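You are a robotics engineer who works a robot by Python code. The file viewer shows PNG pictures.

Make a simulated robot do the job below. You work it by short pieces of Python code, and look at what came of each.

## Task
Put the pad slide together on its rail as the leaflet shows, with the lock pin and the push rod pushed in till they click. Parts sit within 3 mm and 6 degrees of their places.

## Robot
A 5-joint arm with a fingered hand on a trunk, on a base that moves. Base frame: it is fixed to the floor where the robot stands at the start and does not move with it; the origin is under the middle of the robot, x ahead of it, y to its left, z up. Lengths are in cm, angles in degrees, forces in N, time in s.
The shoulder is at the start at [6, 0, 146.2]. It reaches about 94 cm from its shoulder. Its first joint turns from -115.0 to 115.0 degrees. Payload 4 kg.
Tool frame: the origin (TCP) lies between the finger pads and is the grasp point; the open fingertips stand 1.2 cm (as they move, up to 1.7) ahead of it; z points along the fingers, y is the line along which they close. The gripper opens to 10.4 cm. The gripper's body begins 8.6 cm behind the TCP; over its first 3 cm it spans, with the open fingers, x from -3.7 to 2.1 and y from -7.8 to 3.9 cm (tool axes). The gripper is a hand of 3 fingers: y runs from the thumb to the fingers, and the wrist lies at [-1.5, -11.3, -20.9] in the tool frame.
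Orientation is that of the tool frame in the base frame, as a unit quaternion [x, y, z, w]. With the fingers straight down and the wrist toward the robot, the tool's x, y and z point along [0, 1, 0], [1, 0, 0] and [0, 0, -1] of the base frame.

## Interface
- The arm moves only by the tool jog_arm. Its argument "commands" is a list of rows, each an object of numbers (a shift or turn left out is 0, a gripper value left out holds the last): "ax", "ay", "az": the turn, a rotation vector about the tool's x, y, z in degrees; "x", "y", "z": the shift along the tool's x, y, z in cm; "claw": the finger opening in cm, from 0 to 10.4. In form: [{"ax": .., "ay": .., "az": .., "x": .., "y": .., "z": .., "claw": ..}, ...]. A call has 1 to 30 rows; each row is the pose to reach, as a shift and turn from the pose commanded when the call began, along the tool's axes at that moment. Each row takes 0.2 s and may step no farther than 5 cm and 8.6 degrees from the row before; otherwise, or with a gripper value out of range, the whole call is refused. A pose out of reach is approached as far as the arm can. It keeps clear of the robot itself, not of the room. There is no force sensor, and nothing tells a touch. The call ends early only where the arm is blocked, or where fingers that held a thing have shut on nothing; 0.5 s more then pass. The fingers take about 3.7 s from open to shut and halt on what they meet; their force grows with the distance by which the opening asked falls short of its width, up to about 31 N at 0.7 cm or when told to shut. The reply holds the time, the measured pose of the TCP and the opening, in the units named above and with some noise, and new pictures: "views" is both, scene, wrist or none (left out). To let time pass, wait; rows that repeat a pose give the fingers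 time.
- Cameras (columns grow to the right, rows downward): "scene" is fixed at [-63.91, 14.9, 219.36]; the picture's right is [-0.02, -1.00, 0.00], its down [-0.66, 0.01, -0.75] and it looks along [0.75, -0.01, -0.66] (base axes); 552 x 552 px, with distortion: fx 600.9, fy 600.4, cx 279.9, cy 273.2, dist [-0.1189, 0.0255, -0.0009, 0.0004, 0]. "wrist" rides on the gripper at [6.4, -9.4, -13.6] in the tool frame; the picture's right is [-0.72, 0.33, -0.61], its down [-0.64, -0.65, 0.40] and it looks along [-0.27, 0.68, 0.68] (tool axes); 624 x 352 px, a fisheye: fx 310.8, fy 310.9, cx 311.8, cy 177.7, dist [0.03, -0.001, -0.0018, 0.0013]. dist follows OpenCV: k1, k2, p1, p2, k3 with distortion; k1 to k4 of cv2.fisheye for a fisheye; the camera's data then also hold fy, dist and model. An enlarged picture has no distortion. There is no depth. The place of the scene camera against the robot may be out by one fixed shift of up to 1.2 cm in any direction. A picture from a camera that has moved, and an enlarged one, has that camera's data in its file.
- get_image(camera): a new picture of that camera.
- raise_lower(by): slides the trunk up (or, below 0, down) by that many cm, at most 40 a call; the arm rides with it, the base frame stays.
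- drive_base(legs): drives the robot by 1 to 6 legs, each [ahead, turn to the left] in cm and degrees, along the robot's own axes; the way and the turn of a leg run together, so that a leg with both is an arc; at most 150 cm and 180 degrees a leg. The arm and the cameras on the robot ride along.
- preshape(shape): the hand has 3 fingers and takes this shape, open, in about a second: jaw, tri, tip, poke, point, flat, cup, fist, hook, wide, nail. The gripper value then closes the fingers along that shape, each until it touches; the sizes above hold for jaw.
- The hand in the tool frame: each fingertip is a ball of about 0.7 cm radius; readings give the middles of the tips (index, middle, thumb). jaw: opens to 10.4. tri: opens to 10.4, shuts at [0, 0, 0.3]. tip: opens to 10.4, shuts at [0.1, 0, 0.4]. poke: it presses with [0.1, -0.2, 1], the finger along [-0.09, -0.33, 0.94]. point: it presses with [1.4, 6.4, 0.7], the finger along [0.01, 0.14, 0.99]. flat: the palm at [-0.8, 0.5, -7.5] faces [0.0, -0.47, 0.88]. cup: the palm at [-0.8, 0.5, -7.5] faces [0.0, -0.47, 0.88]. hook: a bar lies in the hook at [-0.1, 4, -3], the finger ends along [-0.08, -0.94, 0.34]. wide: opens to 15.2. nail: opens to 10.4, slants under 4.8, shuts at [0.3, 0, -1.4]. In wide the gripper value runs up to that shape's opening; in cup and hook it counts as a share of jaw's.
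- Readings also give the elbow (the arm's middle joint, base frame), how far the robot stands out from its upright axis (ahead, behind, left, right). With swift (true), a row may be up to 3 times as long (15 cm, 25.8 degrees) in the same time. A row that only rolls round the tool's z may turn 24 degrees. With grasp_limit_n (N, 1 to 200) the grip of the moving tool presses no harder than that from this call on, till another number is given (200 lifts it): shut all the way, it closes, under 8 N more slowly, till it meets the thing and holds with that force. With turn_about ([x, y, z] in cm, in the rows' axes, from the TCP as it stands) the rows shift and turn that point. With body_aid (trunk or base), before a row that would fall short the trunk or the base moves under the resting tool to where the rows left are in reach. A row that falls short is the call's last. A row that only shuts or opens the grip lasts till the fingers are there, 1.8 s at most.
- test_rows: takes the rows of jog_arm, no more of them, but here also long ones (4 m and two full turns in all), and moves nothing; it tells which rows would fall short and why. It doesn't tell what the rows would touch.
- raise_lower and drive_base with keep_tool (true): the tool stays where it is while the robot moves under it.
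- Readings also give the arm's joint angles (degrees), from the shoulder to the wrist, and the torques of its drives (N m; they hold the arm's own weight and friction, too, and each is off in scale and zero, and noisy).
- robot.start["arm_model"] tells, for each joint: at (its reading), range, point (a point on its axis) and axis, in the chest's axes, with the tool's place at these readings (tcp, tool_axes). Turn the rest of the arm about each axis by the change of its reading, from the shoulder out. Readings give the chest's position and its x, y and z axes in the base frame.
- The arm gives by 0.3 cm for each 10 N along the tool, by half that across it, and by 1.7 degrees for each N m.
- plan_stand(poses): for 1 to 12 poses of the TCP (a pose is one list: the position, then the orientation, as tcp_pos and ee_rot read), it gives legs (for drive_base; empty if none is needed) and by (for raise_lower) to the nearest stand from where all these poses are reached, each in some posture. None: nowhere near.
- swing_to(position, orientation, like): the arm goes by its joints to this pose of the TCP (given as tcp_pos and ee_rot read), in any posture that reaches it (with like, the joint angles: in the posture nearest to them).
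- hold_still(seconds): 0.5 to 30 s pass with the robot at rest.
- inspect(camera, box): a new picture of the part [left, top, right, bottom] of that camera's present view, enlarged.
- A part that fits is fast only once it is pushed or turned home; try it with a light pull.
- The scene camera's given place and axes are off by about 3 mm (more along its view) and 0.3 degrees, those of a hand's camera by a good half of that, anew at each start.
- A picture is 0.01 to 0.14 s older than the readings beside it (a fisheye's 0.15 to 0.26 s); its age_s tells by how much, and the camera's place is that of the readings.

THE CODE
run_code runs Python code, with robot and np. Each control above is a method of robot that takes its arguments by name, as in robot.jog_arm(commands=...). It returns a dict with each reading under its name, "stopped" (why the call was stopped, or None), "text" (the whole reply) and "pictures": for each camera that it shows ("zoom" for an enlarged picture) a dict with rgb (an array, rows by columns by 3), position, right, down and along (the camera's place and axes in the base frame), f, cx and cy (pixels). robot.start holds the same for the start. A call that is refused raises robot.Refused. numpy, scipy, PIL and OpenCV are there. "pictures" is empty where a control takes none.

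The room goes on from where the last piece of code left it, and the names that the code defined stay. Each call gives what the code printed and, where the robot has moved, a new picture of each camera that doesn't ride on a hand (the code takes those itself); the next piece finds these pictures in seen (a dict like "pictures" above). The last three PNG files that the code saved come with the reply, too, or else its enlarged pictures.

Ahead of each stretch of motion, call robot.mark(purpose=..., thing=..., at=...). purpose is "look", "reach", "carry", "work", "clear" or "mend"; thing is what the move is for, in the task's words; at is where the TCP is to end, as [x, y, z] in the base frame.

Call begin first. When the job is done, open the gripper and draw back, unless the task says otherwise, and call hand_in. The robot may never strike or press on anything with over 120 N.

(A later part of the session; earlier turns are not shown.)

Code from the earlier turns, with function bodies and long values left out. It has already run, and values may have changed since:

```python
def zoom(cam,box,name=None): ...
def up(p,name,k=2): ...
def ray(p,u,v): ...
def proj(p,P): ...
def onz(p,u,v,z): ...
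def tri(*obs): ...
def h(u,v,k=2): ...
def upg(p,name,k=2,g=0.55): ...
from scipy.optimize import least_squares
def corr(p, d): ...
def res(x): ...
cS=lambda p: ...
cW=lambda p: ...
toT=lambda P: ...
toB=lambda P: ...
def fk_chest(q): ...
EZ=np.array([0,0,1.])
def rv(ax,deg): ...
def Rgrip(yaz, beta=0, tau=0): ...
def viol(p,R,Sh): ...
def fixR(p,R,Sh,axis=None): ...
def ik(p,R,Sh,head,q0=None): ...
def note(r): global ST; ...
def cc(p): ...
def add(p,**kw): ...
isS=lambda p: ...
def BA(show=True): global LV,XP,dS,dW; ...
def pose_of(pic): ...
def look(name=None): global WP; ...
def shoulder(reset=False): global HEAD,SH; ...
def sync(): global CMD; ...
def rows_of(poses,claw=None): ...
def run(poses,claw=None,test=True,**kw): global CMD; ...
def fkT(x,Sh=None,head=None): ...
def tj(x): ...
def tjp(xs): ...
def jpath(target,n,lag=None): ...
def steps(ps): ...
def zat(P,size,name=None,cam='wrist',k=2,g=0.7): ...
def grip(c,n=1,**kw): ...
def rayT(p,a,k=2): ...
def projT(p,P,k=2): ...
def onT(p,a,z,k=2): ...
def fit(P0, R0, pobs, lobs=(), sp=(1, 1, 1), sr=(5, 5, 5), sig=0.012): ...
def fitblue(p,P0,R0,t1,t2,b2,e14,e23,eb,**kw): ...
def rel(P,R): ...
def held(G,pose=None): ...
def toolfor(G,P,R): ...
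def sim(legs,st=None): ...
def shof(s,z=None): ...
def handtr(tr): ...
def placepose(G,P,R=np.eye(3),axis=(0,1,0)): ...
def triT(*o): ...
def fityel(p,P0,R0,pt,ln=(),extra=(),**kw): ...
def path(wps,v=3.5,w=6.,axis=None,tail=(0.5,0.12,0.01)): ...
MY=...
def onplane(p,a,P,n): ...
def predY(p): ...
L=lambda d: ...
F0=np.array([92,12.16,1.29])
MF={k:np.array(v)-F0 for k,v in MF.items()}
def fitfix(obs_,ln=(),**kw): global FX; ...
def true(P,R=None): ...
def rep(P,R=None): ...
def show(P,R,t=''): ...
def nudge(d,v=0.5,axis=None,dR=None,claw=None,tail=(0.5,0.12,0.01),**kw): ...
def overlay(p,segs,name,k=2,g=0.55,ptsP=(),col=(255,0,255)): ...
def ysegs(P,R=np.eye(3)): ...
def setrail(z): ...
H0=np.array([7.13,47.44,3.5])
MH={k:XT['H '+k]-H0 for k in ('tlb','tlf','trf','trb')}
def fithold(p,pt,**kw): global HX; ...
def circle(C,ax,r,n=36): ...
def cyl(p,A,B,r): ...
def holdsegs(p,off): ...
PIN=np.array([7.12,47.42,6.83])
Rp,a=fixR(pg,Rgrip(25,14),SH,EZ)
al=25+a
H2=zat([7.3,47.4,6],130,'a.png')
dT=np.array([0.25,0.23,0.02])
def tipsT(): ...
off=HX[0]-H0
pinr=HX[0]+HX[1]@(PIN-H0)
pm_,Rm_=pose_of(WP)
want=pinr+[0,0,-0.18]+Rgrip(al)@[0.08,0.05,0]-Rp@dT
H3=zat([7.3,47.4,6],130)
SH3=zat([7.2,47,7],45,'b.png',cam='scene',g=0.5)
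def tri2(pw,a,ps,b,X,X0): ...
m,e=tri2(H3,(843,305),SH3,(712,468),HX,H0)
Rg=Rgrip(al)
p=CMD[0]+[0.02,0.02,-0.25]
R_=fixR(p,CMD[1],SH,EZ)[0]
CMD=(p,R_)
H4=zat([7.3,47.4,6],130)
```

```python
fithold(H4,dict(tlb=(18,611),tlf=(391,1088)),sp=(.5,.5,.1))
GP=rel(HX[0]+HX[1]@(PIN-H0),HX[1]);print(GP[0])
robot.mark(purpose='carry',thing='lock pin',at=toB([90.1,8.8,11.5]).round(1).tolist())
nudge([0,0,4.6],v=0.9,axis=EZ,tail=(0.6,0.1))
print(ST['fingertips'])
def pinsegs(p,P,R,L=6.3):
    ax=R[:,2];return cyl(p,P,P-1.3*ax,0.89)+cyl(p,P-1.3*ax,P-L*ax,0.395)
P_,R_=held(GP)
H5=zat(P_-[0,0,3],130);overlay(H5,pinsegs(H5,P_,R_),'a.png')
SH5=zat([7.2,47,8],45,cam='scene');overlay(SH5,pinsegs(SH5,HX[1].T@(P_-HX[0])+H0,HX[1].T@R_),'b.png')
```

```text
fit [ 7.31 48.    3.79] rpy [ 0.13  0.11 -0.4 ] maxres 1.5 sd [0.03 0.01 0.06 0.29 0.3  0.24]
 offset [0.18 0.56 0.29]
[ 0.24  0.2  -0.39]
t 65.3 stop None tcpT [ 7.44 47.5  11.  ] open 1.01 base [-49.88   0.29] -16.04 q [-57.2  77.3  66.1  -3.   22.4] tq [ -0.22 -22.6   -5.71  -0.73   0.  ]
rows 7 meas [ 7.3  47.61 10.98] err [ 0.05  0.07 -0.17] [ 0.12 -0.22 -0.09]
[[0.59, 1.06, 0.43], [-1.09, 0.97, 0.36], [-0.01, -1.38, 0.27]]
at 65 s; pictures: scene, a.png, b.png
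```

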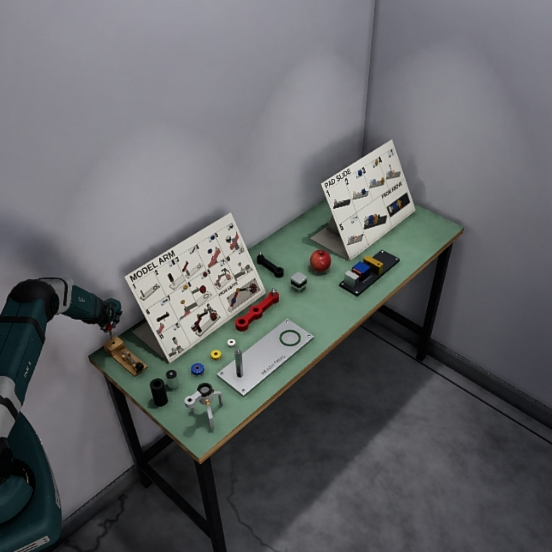

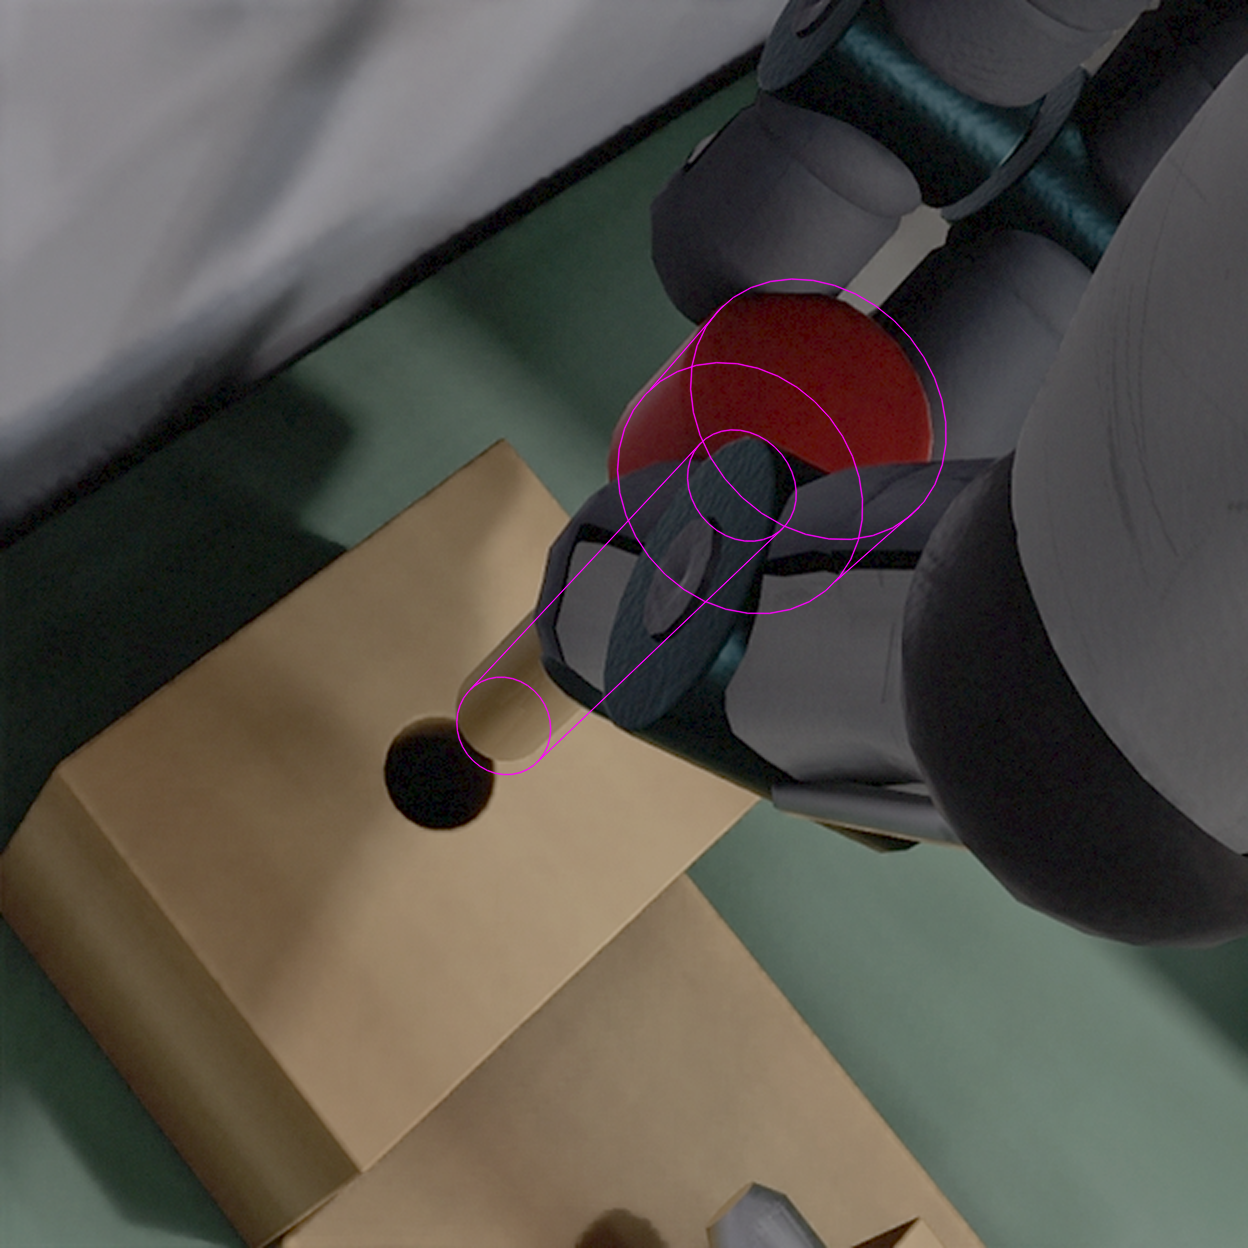

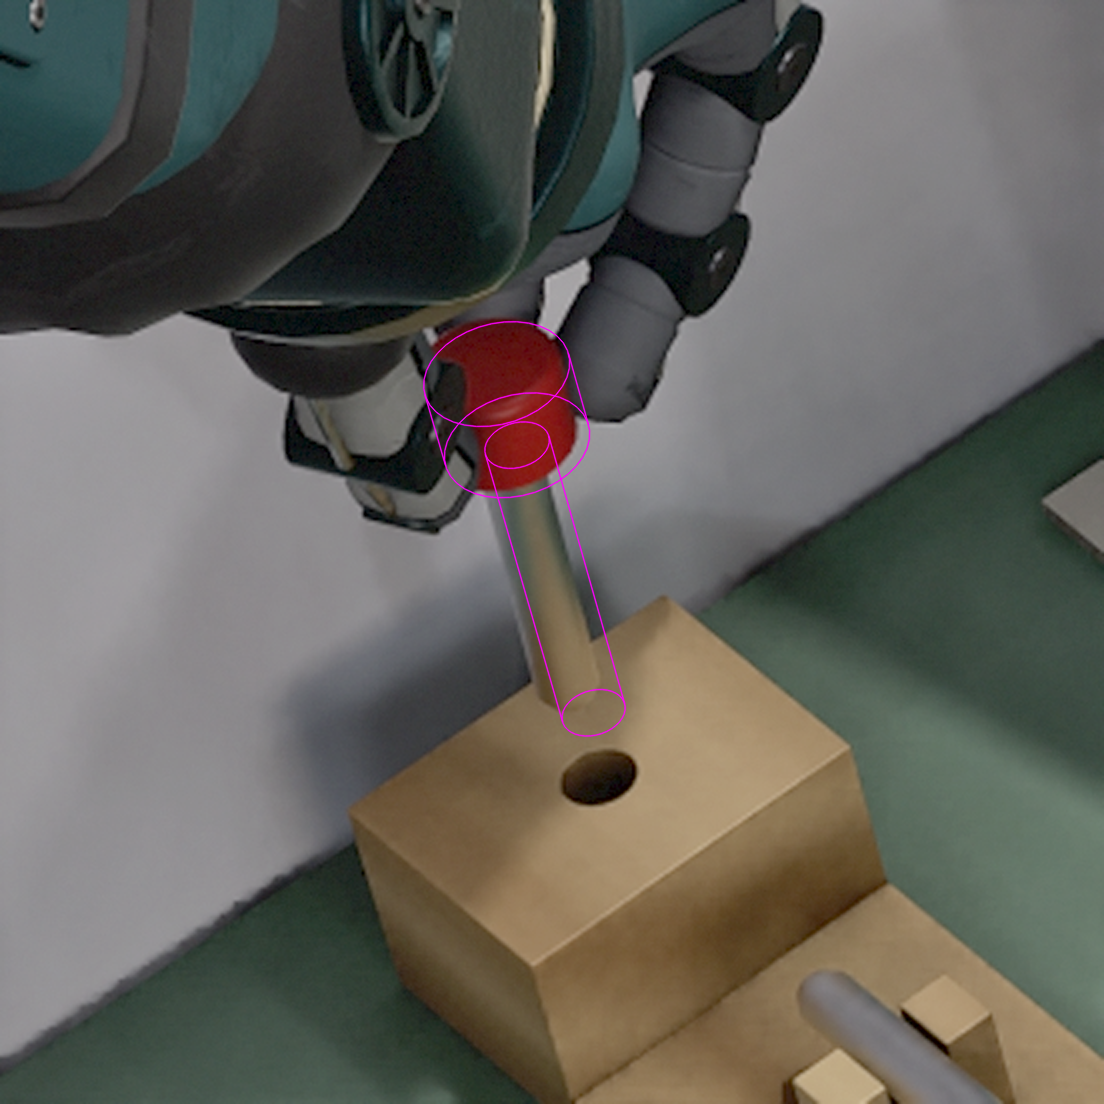

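```python
H6=zat(P_-[0,0,3.2],70,'a.png',g=0.5)
SH6=zat([7.1,47.4,7.5],26,'b.png',cam='scene',g=0.55)
```

```text
at 65 s; pictures: a.png, b.png
```

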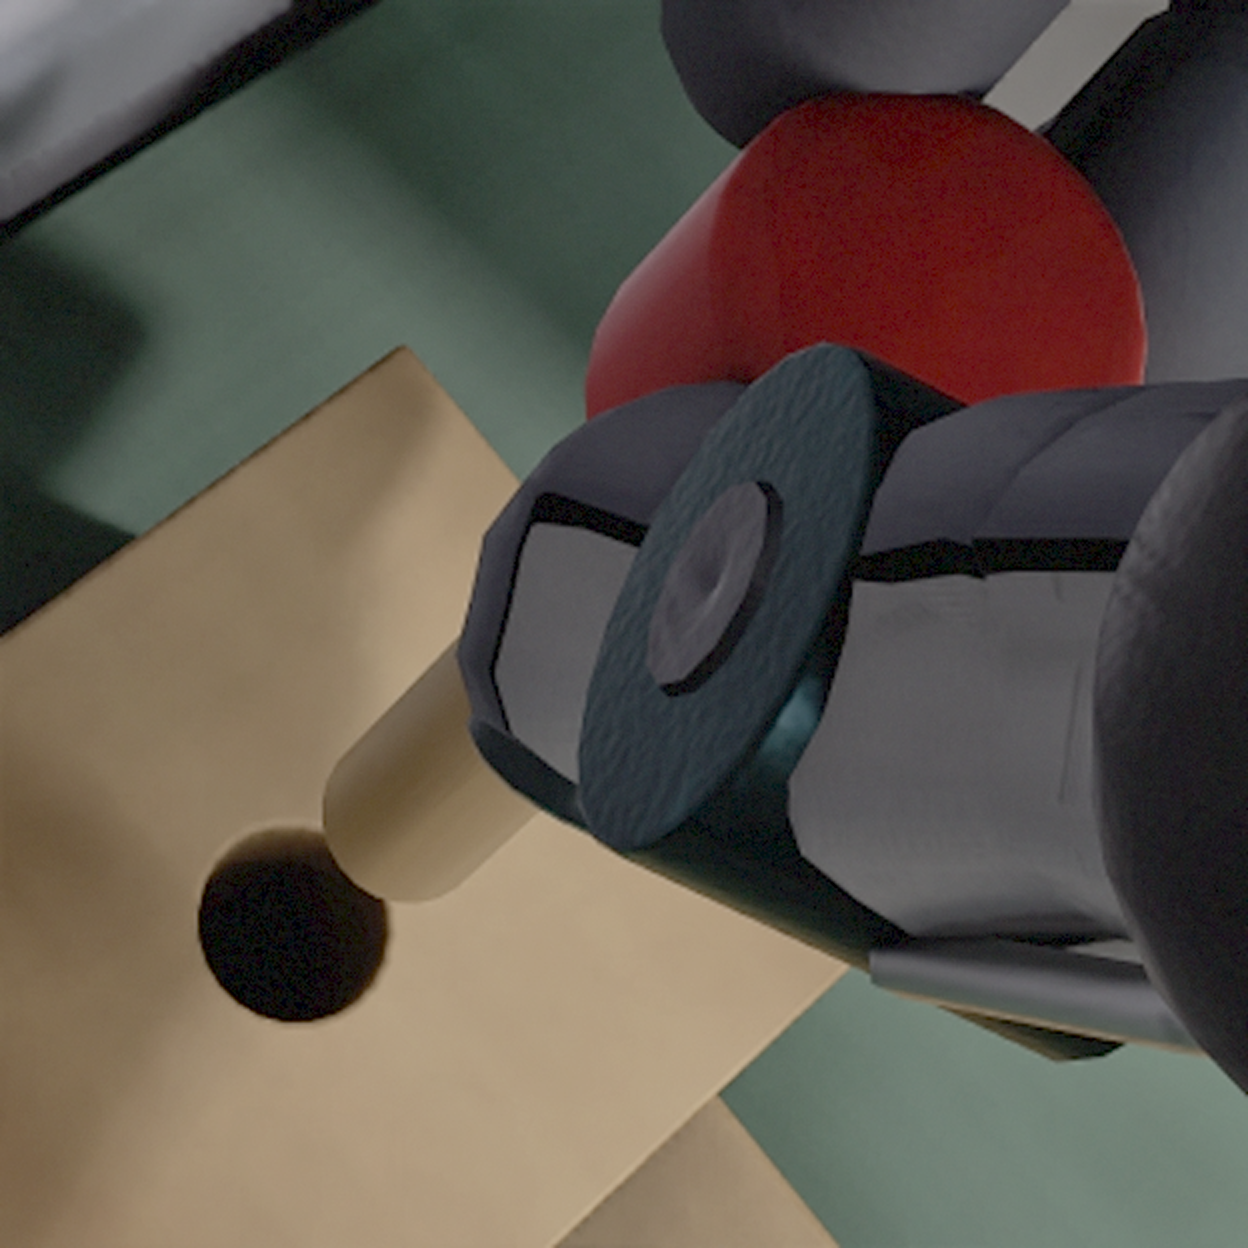

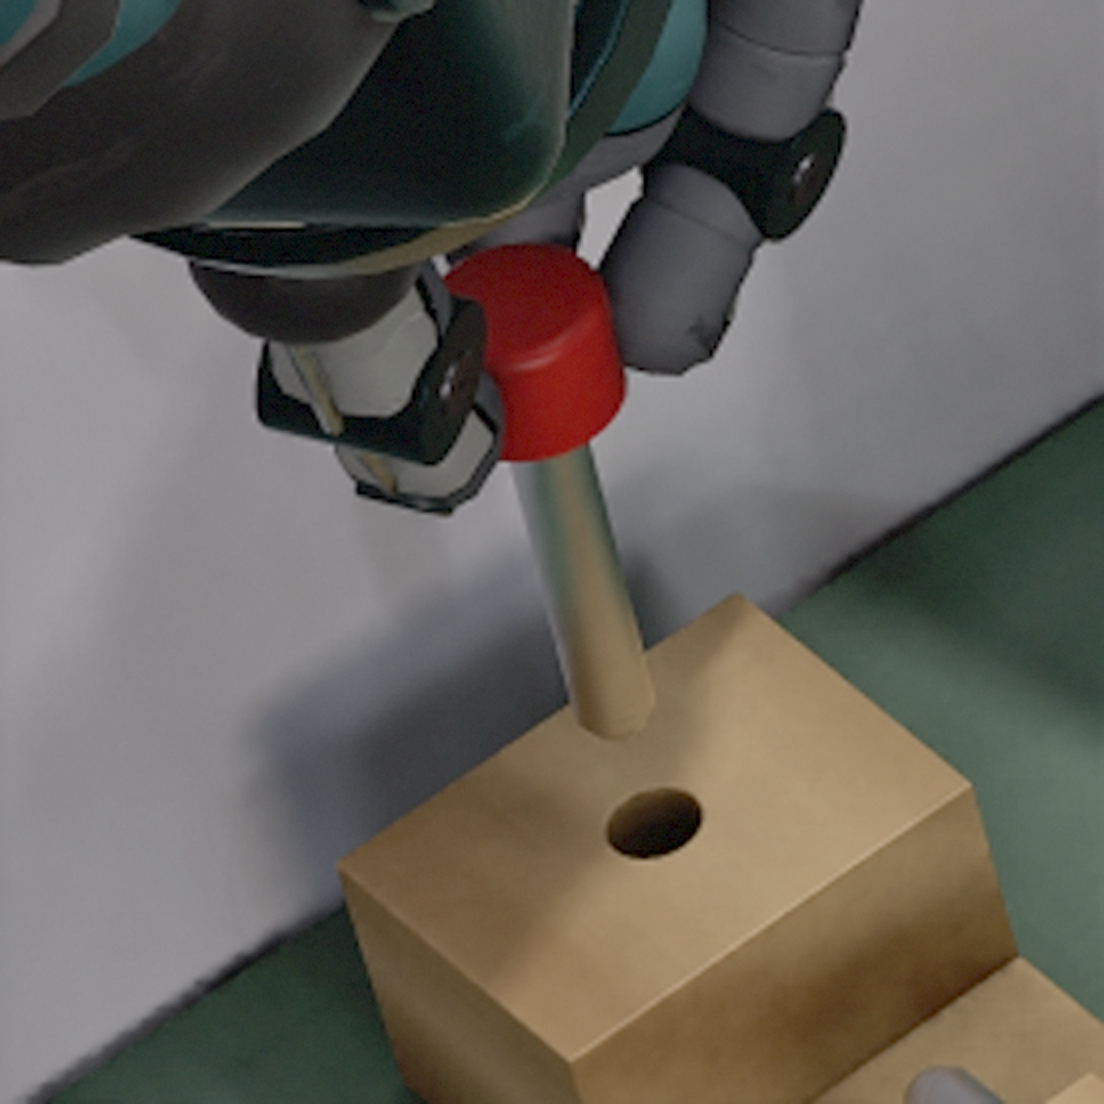

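```python
def sdf_rcyl(rho,z,r,z0,z1,f):
    q=np.stack([rho-(r-f),np.abs(z-(z0+z1)/2)-((z1-z0)/2-f)],-1)
    return np.linalg.norm(np.maximum(q,0),axis=-1)+np.minimum(q.max(-1),0)-f
def sil(o,d,P,ax,part):
    t0=(P-o)@d;t=t0+np.linspace(-10,10,4001);X=o+t[:,None]*d-P;z=X@ax;rho=np.linalg.norm(X-z[:,None]*ax,axis=1)
    return part(rho,z).min()
def pinparts(L): # z from head top toward tip
    return dict(h=lambda r,z:np.where(z<0.65,sdf_rcyl(r,z,0.89,0,1.3,0.12),sdf_rcyl(r,z,0.89,0,1.3,0.03)),s=lambda r,z:np.maximum(sdf_rcyl(r,z,0.395,1,L,0.0),(r-0.395+(z-(L-0.25))*0.6)/1.166))
def toTrueRay(p,a,X,X0):
    o,d=rayT(p,a)
    return (o,d) if isS(p) else (X[1].T@(o-X[0])+X0,X[1].T@d)
def fitrev(obs_,P0,ax0,parts,L0,X,X0,sL=0.2,sa=5,slag=(0.03,0.03,0.1),sp=1):
    rs=[(toTrueRay(p,a,X,X0),k,isS(p)) for p,k,aa in obs_ for a in aa]
    ax0=np.array(ax0,float);ax0/=np.linalg.norm(ax0);e1=np.cross(ax0,[0.3,0.5,0.81]);e1/=np.linalg.norm(e1);e2=np.cross(ax0,e1)
    def mk(x):
        ax=ax0+np.radians(x[3])*e1+np.radians(x[4])*e2;return P0+x[:3],ax/np.linalg.norm(ax),L0+x[5]
    def f(x):
        P,ax,L=mk(x);pp=parts(L)
        return np.r_[[sil(o,d,P+(x[6:9] if s_ else 0),ax,pp[k])/(0.025 if s_ else 0.012) for (o,d),k,s_ in rs],x[:3]/sp,x[3:5]/sa,x[5]/sL,x[6:9]/np.array(slag)]
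    s=least_squares(f,np.zeros(9)+1e-3,diff_step=None,jac='3-point');P,ax,L=mk(s.x)
    print('P',P,'ax',ax.round(3).tolist(),'L',round(L,2),'tip',P+L*ax,'lag',s.x[6:],'res',np.abs(s.fun[:-9]).max().round(1),'sd',np.sqrt(np.diag(np.linalg.inv(s.jac.T@s.jac)))[:6])
    return P,ax,L
MH['hole']=onT(SH6,(654,823),3.5)-H0;print(MH['hole'])
fithold(H5,dict(tlb=(57,766),tlf=(363,1172),trb=(503,437),hole=(440,772)),sp=(.5,.5,.3))
pinobsW=[(H6,'h',[(586,400),(597,335),(625,282),(690,208),(745,148),(800,104),(985,103),(1050,143),(1110,213),(1141,295),(1146,360)]),(H6,'s',[(455,645),(400,703),(345,758),(323,805),(335,855),(375,895),(420,902),(460,885),(500,847),(535,815)])]
Pp,axp,Lp=fitrev(pinobsW+[(SH6,'h',[(525,243),(570,250),(470,257),(620,355),(626,388),(605,428),(560,455),(515,461)]),(SH6,'s',[(589,445),(617,550),(645,652),(654,695),(511,465),(542,590),(570,703),(612,741)])],np.array([7.1,47.4,11.1]),[0,0,-1],pinparts,6.3,HX,H0)
def inhand(P,ax,X,X0):
    p,R=pose_of(WP);return R.T@(X[1]@(P-X0)+X[0]-p),R.T@X[1]@ax
GPin=inhand(Pp,axp,HX,H0);print(GPin)
```

```text
[0.01 0.01 0.  ]
fit [ 7.32 47.91  3.81] rpy [0.26 0.31 0.19] maxres 3.1 sd [0.02 0.01 0.06 0.28 0.27 0.13]
 offset [0.19 0.47 0.31]
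P [ 7.16 47.4  11.08] ax [-0.016, 0.005, -1.0] L 6.09 tip [ 7.07 47.42  5.  ] lag [0.01 0.01 0.09] res 1.1 sd [0.03 0.01 0.04 0.21 0.18 0.03]
(array([ 0.26,  0.18, -0.36]), array([-0.23, -0.02,  0.97]))
at 65 s; pictures: none, as the robot has not moved
```

```python
p0,Rc=CMD
az=HEAD+58.5
pc=np.array([SH[0]+49*np.cos(np.radians(az)),SH[1]+49*np.sin(np.radians(az)),19.])
run(path([(p0+[-2.5,-2.8,3.2],Rc),(pc,Rc)],v=3,w=5,axis=EZ,tail=(0.5,0.1)))
def legclear(tr): return min(np.min(np.linalg.norm(tr[:,:2]-[1.6,2.5],axis=1)),np.min(np.linalg.norm(tr[:,:2]-[5.5,2.5],axis=1)))
legs=[[0,-42],[24,0],[46,59],[86,0],[0,30]]
tr=sim(legs);print(tr[19::20],shof(tr[-1]),legclear(tr));print(handtr(tr)[9::10])
if legclear(tr)>38.5 and 0.8<ST['opening']<1.3 and -42<tr[-1][1]<-36:
    note(robot.drive_base(legs=legs));sync();print(CMD[0],SH,viol(*CMD,SH))
    upg(WP,'b.png',2,.7)
```

```text
t 67.7 stop None tcpT [-7.91 31.64 18.62] open 1.0 base [-49.88   0.29] -16.04 q [-55.1  47.9 124.5 -31.7  22. ] tq [ -0.11 -15.9   -3.41  -0.66  -0.1 ]
rows 10 meas [-7.93 31.76 18.79] err [ 0.13  0.02 -0.21] [-0.19 -0.27  0.11]
[[-49.88   0.29 -58.04]
 [-37.17 -20.07 -58.04]
 [  1.48 -41.09   0.96]
 [ 87.47 -39.65   0.96]
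 [ 87.47 -39.65  30.96]] [ 92.61 -36.56  53.27] 43.51921782534353
[[  0.56  14.64]
 [  2.36  -4.39]
 [  8.71 -14.57]
 [ 15.06 -24.75]
 [ 27.15 -14.02]
 [ 32.39   1.27]
 [ 75.39   1.99]
 [118.38   2.71]
 [106.36   9.27]
 [ 93.06  12.5 ]]
t 79.8 stop None tcpT [96.92 11.74 18.68] open 0.94 base [ 90.21 -40.19] 29.96 q [-55.1  47.9 124.5 -31.8  22.3] tq [ -1.03 -15.98  -2.78  -0.72  -0.03]
[97.01 11.75 18.78] [ 95.4  -37.19  53.29] -0.06320164867355024
at 80 s; pictures: scene, b.png
```

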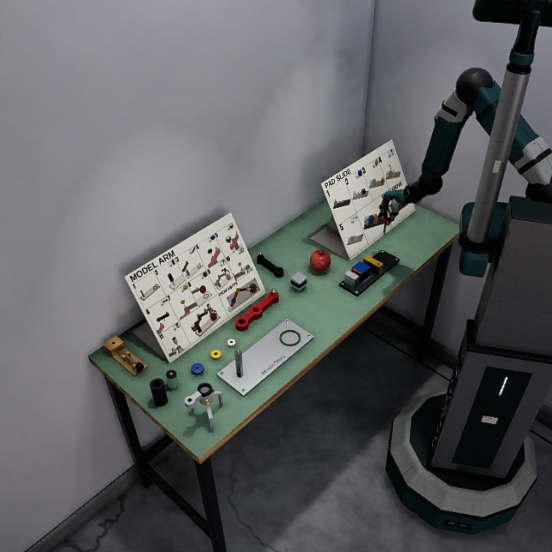

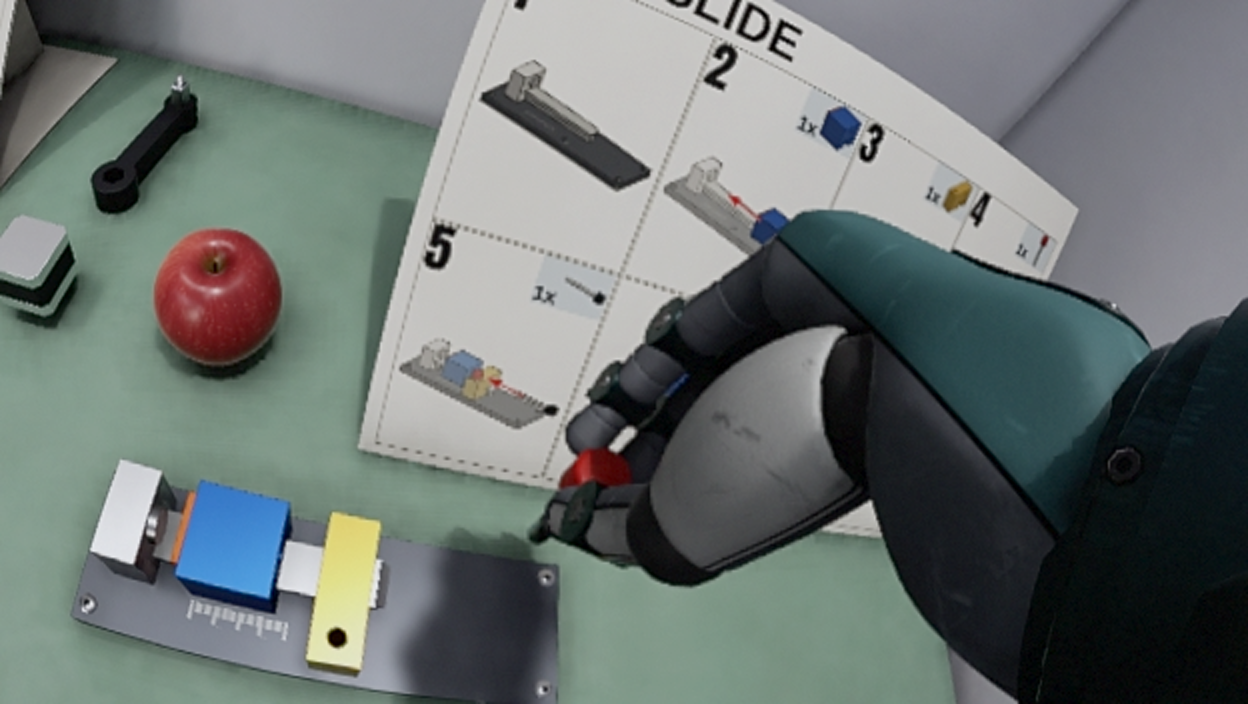

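```python
def align(R,a_tool,a_world):
    v=R@a_tool;c=np.cross(v,a_world);s=np.linalg.norm(c)
    return R if s<1e-9 else rv(c,np.degrees(np.arctan2(s,v@a_world)))@R
PH=np.array([90.11,8.77,5.26])
def pinpose(tip):
    R=align(CMD[1],GPin[1],-EZ);p=np.array(tip)+[0,0,Lp]-R@GPin[0]
    for i in range(3): R=fixR(p,R,SH,EZ)[0];p=np.array(tip)+[0,0,Lp]-R@GPin[0]
    return p,R
p,R=pinpose(PH+[0.1,0,1.1]);print(p,ik(p,R,SH,HEAD))
robot.mark(purpose='carry',thing='lock pin',at=toB(p).round(1).tolist())
run(path([(p+[0.8,0.2,2.0],R),(p,R)],v=2.2,w=4,axis=EZ))
def revnow(Gr):
    p,R=pose_of(WP);return p+R@Gr[0],R@Gr[1]
def pinsegs(p,P,ax): return cyl(p,P,P+1.3*ax,0.89)+cyl(p,P+1.3*ax,P+(Lp-.25)*ax,0.395)
J1=zat([89.5,9.7,6.5],130);overlay(J1,pinsegs(J1,*revnow(GPin)),'a.png',g=0.6)
SJ1=zat([90,9.5,7],32,'b.png',cam='scene',g=0.55)
```

```text
[90.34  8.56 12.03] (array([-63.06,  59.23, 123.77, -43.04,  20.54]), np.float64(0.0037548979498161724))
t 81.6 stop None tcpT [90.15  8.47 12.1 ] open 0.94 base [ 90.22 -40.2 ] 29.86 q [-63.3  59.4 123.9 -43.6  20.7] tq [  0.08 -16.48  -1.53  -0.64   0.01]
rows 8 meas [90.19  8.69 12.01] err [-0.15  0.13 -0.03] [ 0.21  0.19 -0.02]
at 82 s; pictures: scene, a.png, b.png
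```

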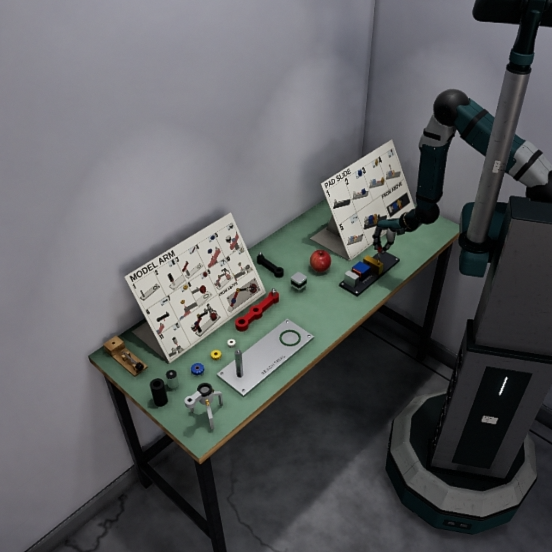

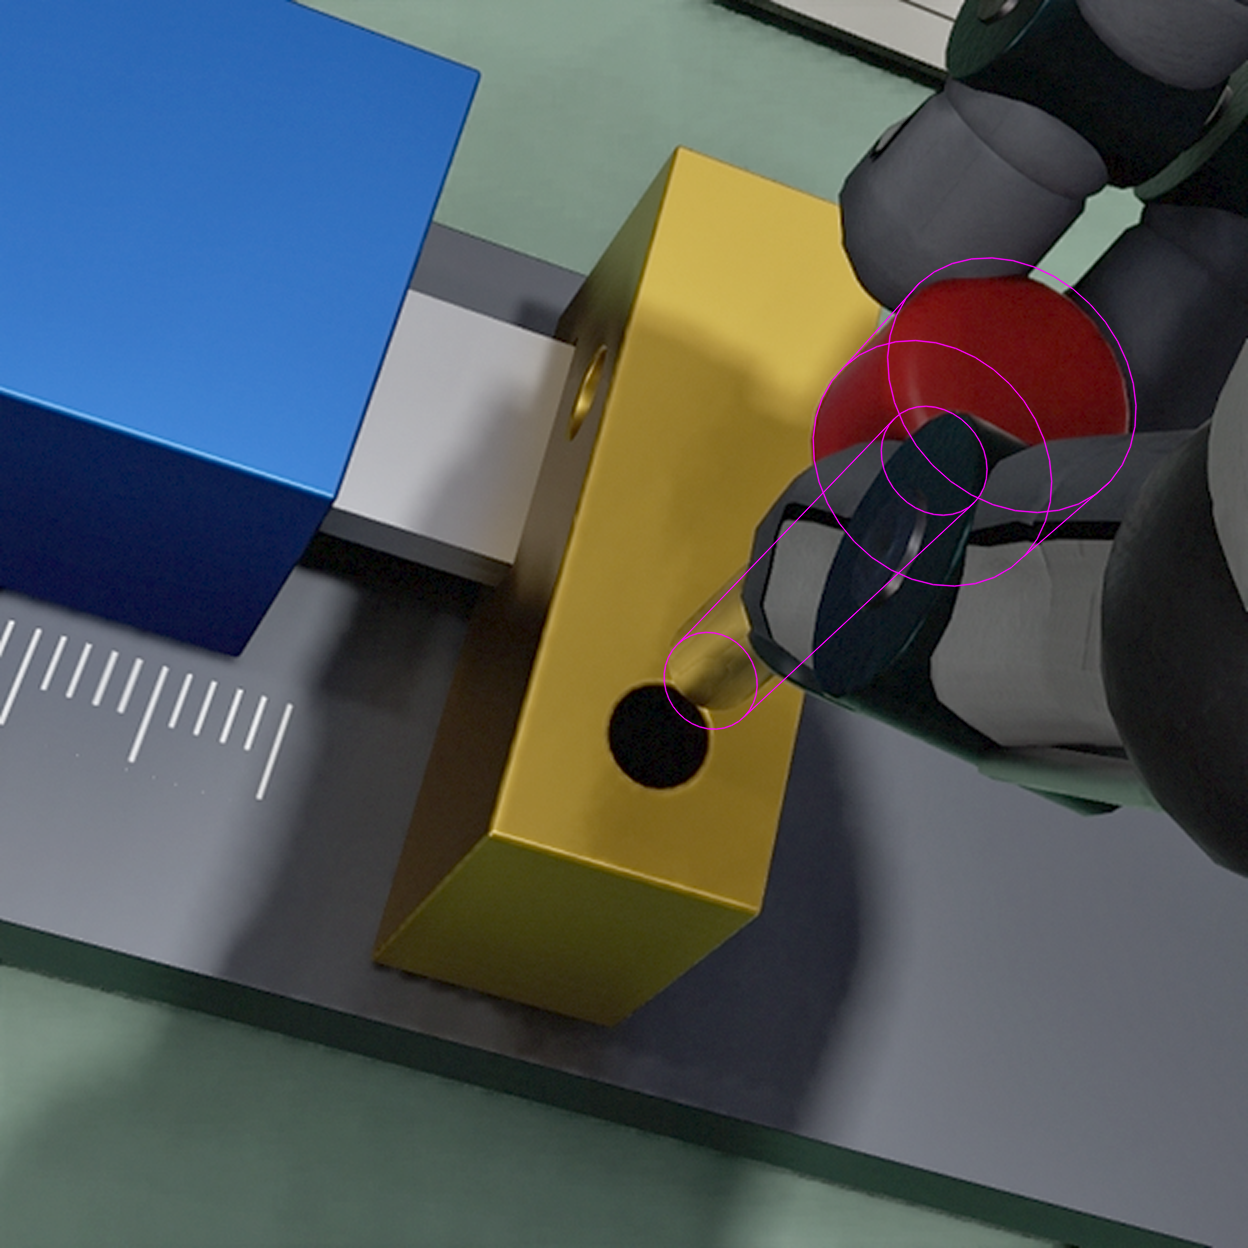

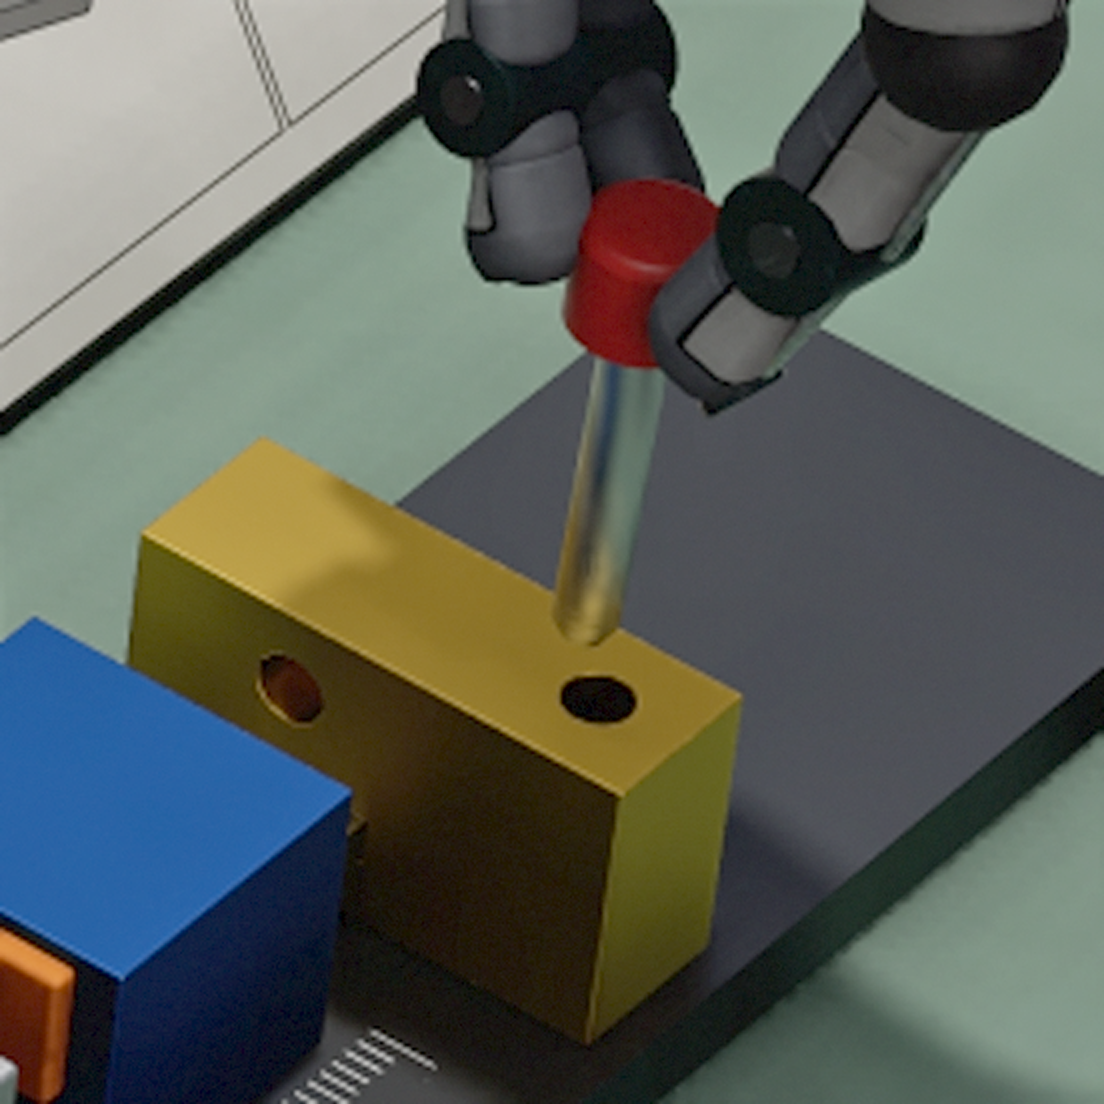

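```python
YP=np.array([90.11,12.16,1.39])
for n in MY: MF['Y'+n]=YP+MY[n]-F0
fitfix([(J1,'Ytl',(679,145)),(J1,'Ytr',(492,834)),(J1,'Ytrb',(760,912)),(J1,'Ybr',(373,960)),(J1,'Ybrb',(618,1028)),(J1,'Yph',(659,736)),(J1,'o20',(259,799)),(J1,'i20',(290,704)),(J1,'o15',(132,762)),(J1,'i15',(165,667))],
 [(J1,(0,918),'pFL','pFR'),(J1,(1212,1246),'pFL','pFR'),(J1,(434,221),'pBL','pBR'),(J1,(586,274),'pBL','pBR')])
P_,ax_=revnow(GPin);P_=true(P_);ax_=FX[1].T@ax_;print(P_,ax_,P_+Lp*ax_)
Pp,axp,L_=fitrev([(J1,'h',[(813,445),(820,405),(845,370),(885,326),(935,284),(1035,278),(1075,300),(1108,342),(1127,400)]),(J1,'s',[(740,580),(705,612),(675,643),(668,668),(685,697),(715,711),(745,704),(775,677)]),
 (SJ1,'h',[(655,180),(620,184),(700,193),(590,208),(575,260),(566,310),(585,348),(635,366)]),(SJ1,'s',[(595,357),(575,475),(554,600),(665,375),(643,495),(622,620),(585,646)])],P_,ax_,pinparts,Lp,FX,F0,sL=0.05,slag=(.02,.02,.03))
print(onT(SJ1,(598,699),5.26))
overlay(SJ1,pinsegs(SJ1,Pp,axp)+circle(PH,EZ,.45),'b.png')
```

```text
fit [91.97 12.29  1.21] rpy [-0.39  0.16 -0.1 ] maxres 2.4 sd [0.01 0.01 0.03 0.09 0.13 0.07]
 offset [-0.03  0.13 -0.08]
[90.06  8.69 12.47] [-0.    0.01 -1.  ] [90.06  8.76  6.39]
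P [90.18  8.85 12.17] ax [-0.003, 0.03, -1.0] L 6.08 tip [90.16  9.03  6.1 ] lag [-0.03  0.04 -0.01] res 3.1 sd [0.02 0.03 0.04 0.09 0.18 0.02]
[90.1   8.78  5.26]
at 82 s; pictures: b.png
```

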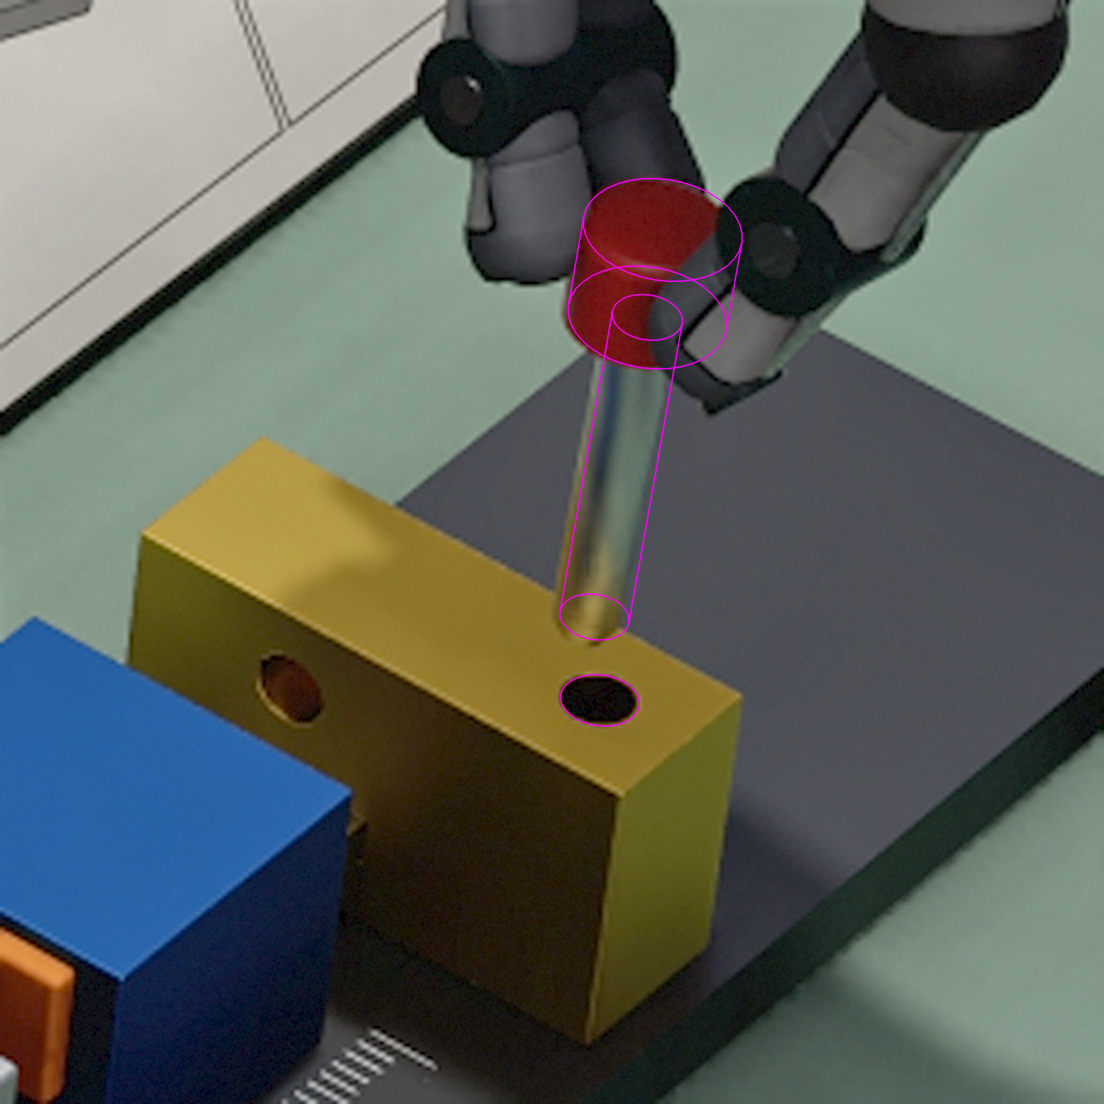

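```python
obsJ=[(J1,'h',[(813,445),(820,405),(845,370),(885,326),(935,284),(1035,278),(1075,300),(1108,342),(1127,400)]),(J1,'s',[(740,580),(705,612),(675,643),(668,668),(685,697),(715,711),(745,704),(775,677)]),
 (SJ1,'h',[(655,180),(620,184),(700,193),(590,208),(575,260),(566,310),(585,348),(635,366)]),(SJ1,'s',[(595,357),(575,475),(554,600),(665,375),(643,495),(622,620),(585,646)])]
Pp,axp,L_=fitrev(obsJ,P_,ax_,pinparts,Lp,FX,F0,sL=0.05,slag=(.1,.05,.08),sp=0.12)
GPin=inhand(Pp,axp,FX,F0);print(GPin)
pm_,Rm_=pose_of(WP)
dR=align(np.eye(3),axp,-EZ)
tipv=Rm_@(GPin[0]+Lp*GPin[1])
print('tip shift by turn',dR@tipv-tipv)
```

```text
P [90.09  8.66 12.43] ax [0.004, 0.044, -0.999] L 6.12 tip [90.11  8.93  6.32] lag [-0.19  0.06 -0.03] res 2.9 sd [0.02 0.04 0.06 0.09 0.24 0.03]
(array([ 0.22,  0.16, -0.33]), array([-0.22,  0.01,  0.97]))
tip shift by turn [-0.02 -0.25 -0.01]
at 82 s; pictures: none, as the robot has not moved
```

```python
nudge([0.06,-0.03,-0.7],v=0.5,axis=EZ,dR=rv([1,0,0],-2.0))
J2=zat([89.5,9.7,6.5],130,'a.png',g=0.6)
SJ2=zat([90,9.5,7],32,cam='scene');overlay(SJ2,pinsegs(SJ2,PH+[0,0,Lp+0.3],-EZ)+circle(PH,EZ,.45),'b.png')
```

```text
t 83.1 stop None tcpT [90.28  8.5  11.12] open 0.97 base [ 90.22 -40.2 ] 29.86 q [-63.3  60.2 122.3 -40.9  20.7] tq [ -0.61 -16.75  -1.56  -0.78  -0.03]
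rows 5 meas [90.18  8.67 11.26] err [-0.22  0.14 -0.07] [ 0.28 -0.04  0.21]
at 83 s; pictures: scene, a.png, b.png
```

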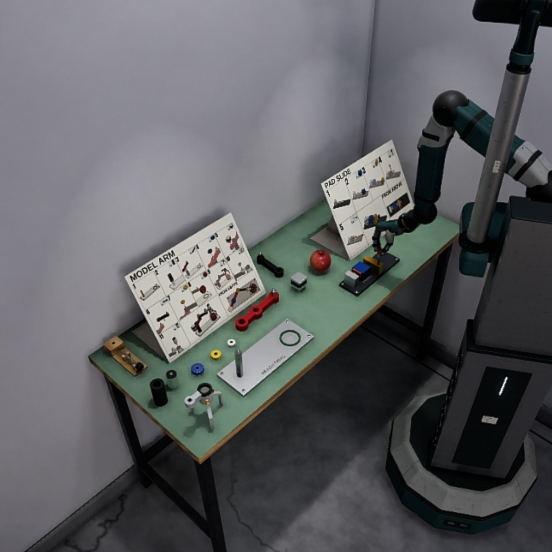

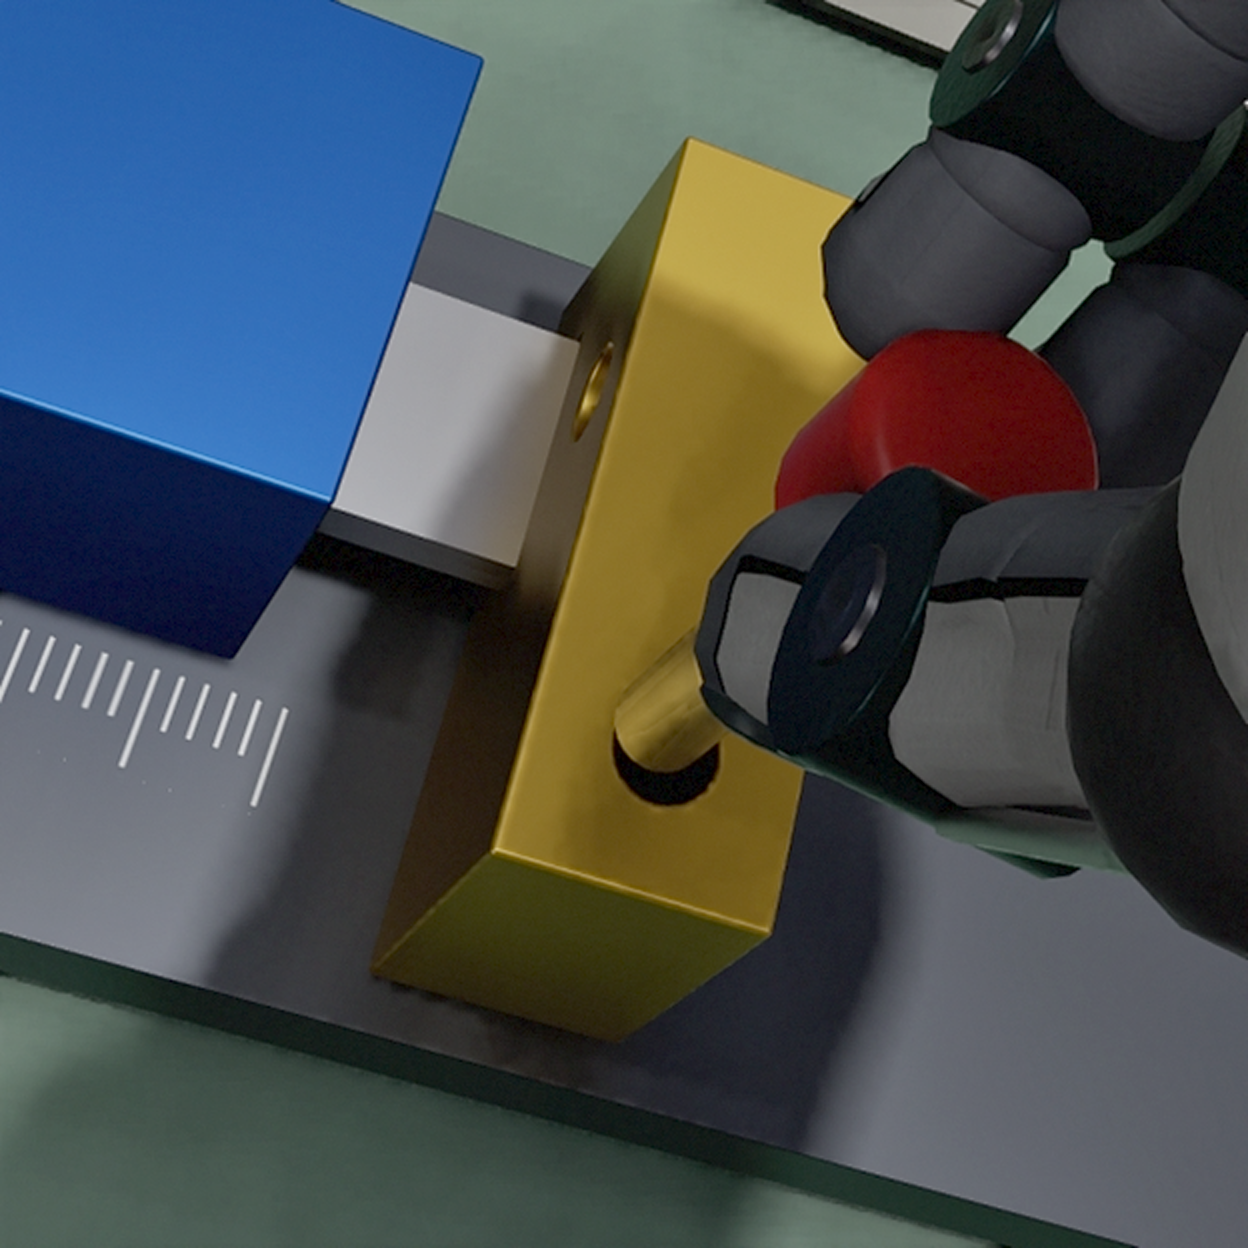

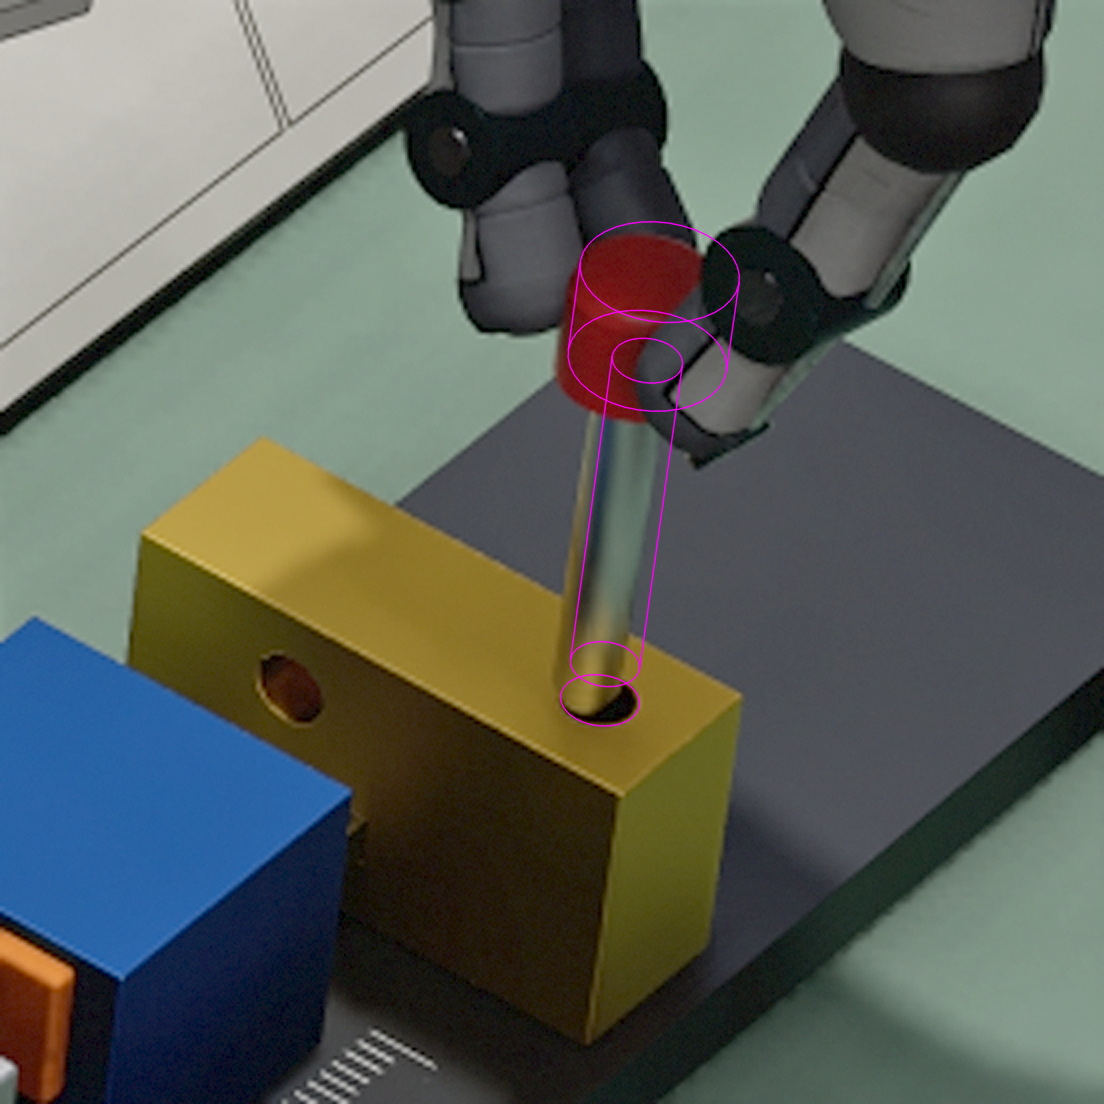

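```python
fitfix([(J2,'Ytl',(689,136)),(J2,'Ytr',(495,853)),(J2,'Ytrb',(772,933)),(J2,'Ybr',(370,973)),(J2,'Ybrb',(622,1042)),(J2,'Yph',(667,752)),(J2,'o20',(253,806)),(J2,'i20',(286,708)),(J2,'o15',(123,767)),(J2,'i15',(157,669))],
 [(J2,(0,931),'pFL','pFR'),(J2,(1172,1246),'pFL','pFR'),(J2,(436,211),'pBL','pBR'),(J2,(593,266),'pBL','pBR')])
P_,ax_=revnow(GPin);P_=true(P_);ax_=FX[1].T@ax_;print(P_,ax_,P_+Lp*ax_)
obsJ=[(J2,'h',[(776,500),(784,459),(812,421),(868,362),(920,332),(1005,336),(1045,359),(1080,403),(1097,465)]),(J2,'s',[(695,630),(660,660),(625,695),(616,722),(632,756),(665,772),(697,762),(725,738)]),
 (SJ2,'h',[(642,234),(607,239),(690,247),(578,264),(563,315),(557,365),(577,403),(625,421)]),(SJ2,'s',[(588,412),(571,540),(555,675),(658,440),(641,555),(624,680),(586,714)])]
Pp,axp,L_=fitrev(obsJ,P_,ax_,pinparts,Lp,FX,F0,sL=0.1,slag=(.02,.02,.03),sp=0.15)
Pp,axp,L_=fitrev(obsJ,P_,ax_,pinparts,Lp,FX,F0,sL=0.1,slag=(.06,.06,.06),sp=0.15)
```

```text
fit [92.01 12.24  1.23] rpy [-0.21  0.21  0.29] maxres 2.5 sd [0.01 0.01 0.03 0.09 0.13 0.07]
 offset [ 0.01  0.08 -0.06]
[90.01  8.75 11.67] [ 0.01  0.01 -1.  ] [90.06  8.8   5.58]
P [90.01  8.8  11.56] ax [-0.012, 0.007, -1.0] L 6.22 tip [89.93  8.84  5.34] lag [-0.02  0.01 -0.03] res 2.1 sd [0.02 0.03 0.04 0.1  0.18 0.02]
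P [89.98  8.75 11.64] ax [-0.012, 0.009, -1.0] L 6.2 tip [89.91  8.81  5.43] lag [-0.06  0.02 -0.05] res 2.1 sd [0.02 0.04 0.06 0.09 0.21 0.02]
at 83 s; pictures: none, as the robot has not moved
```

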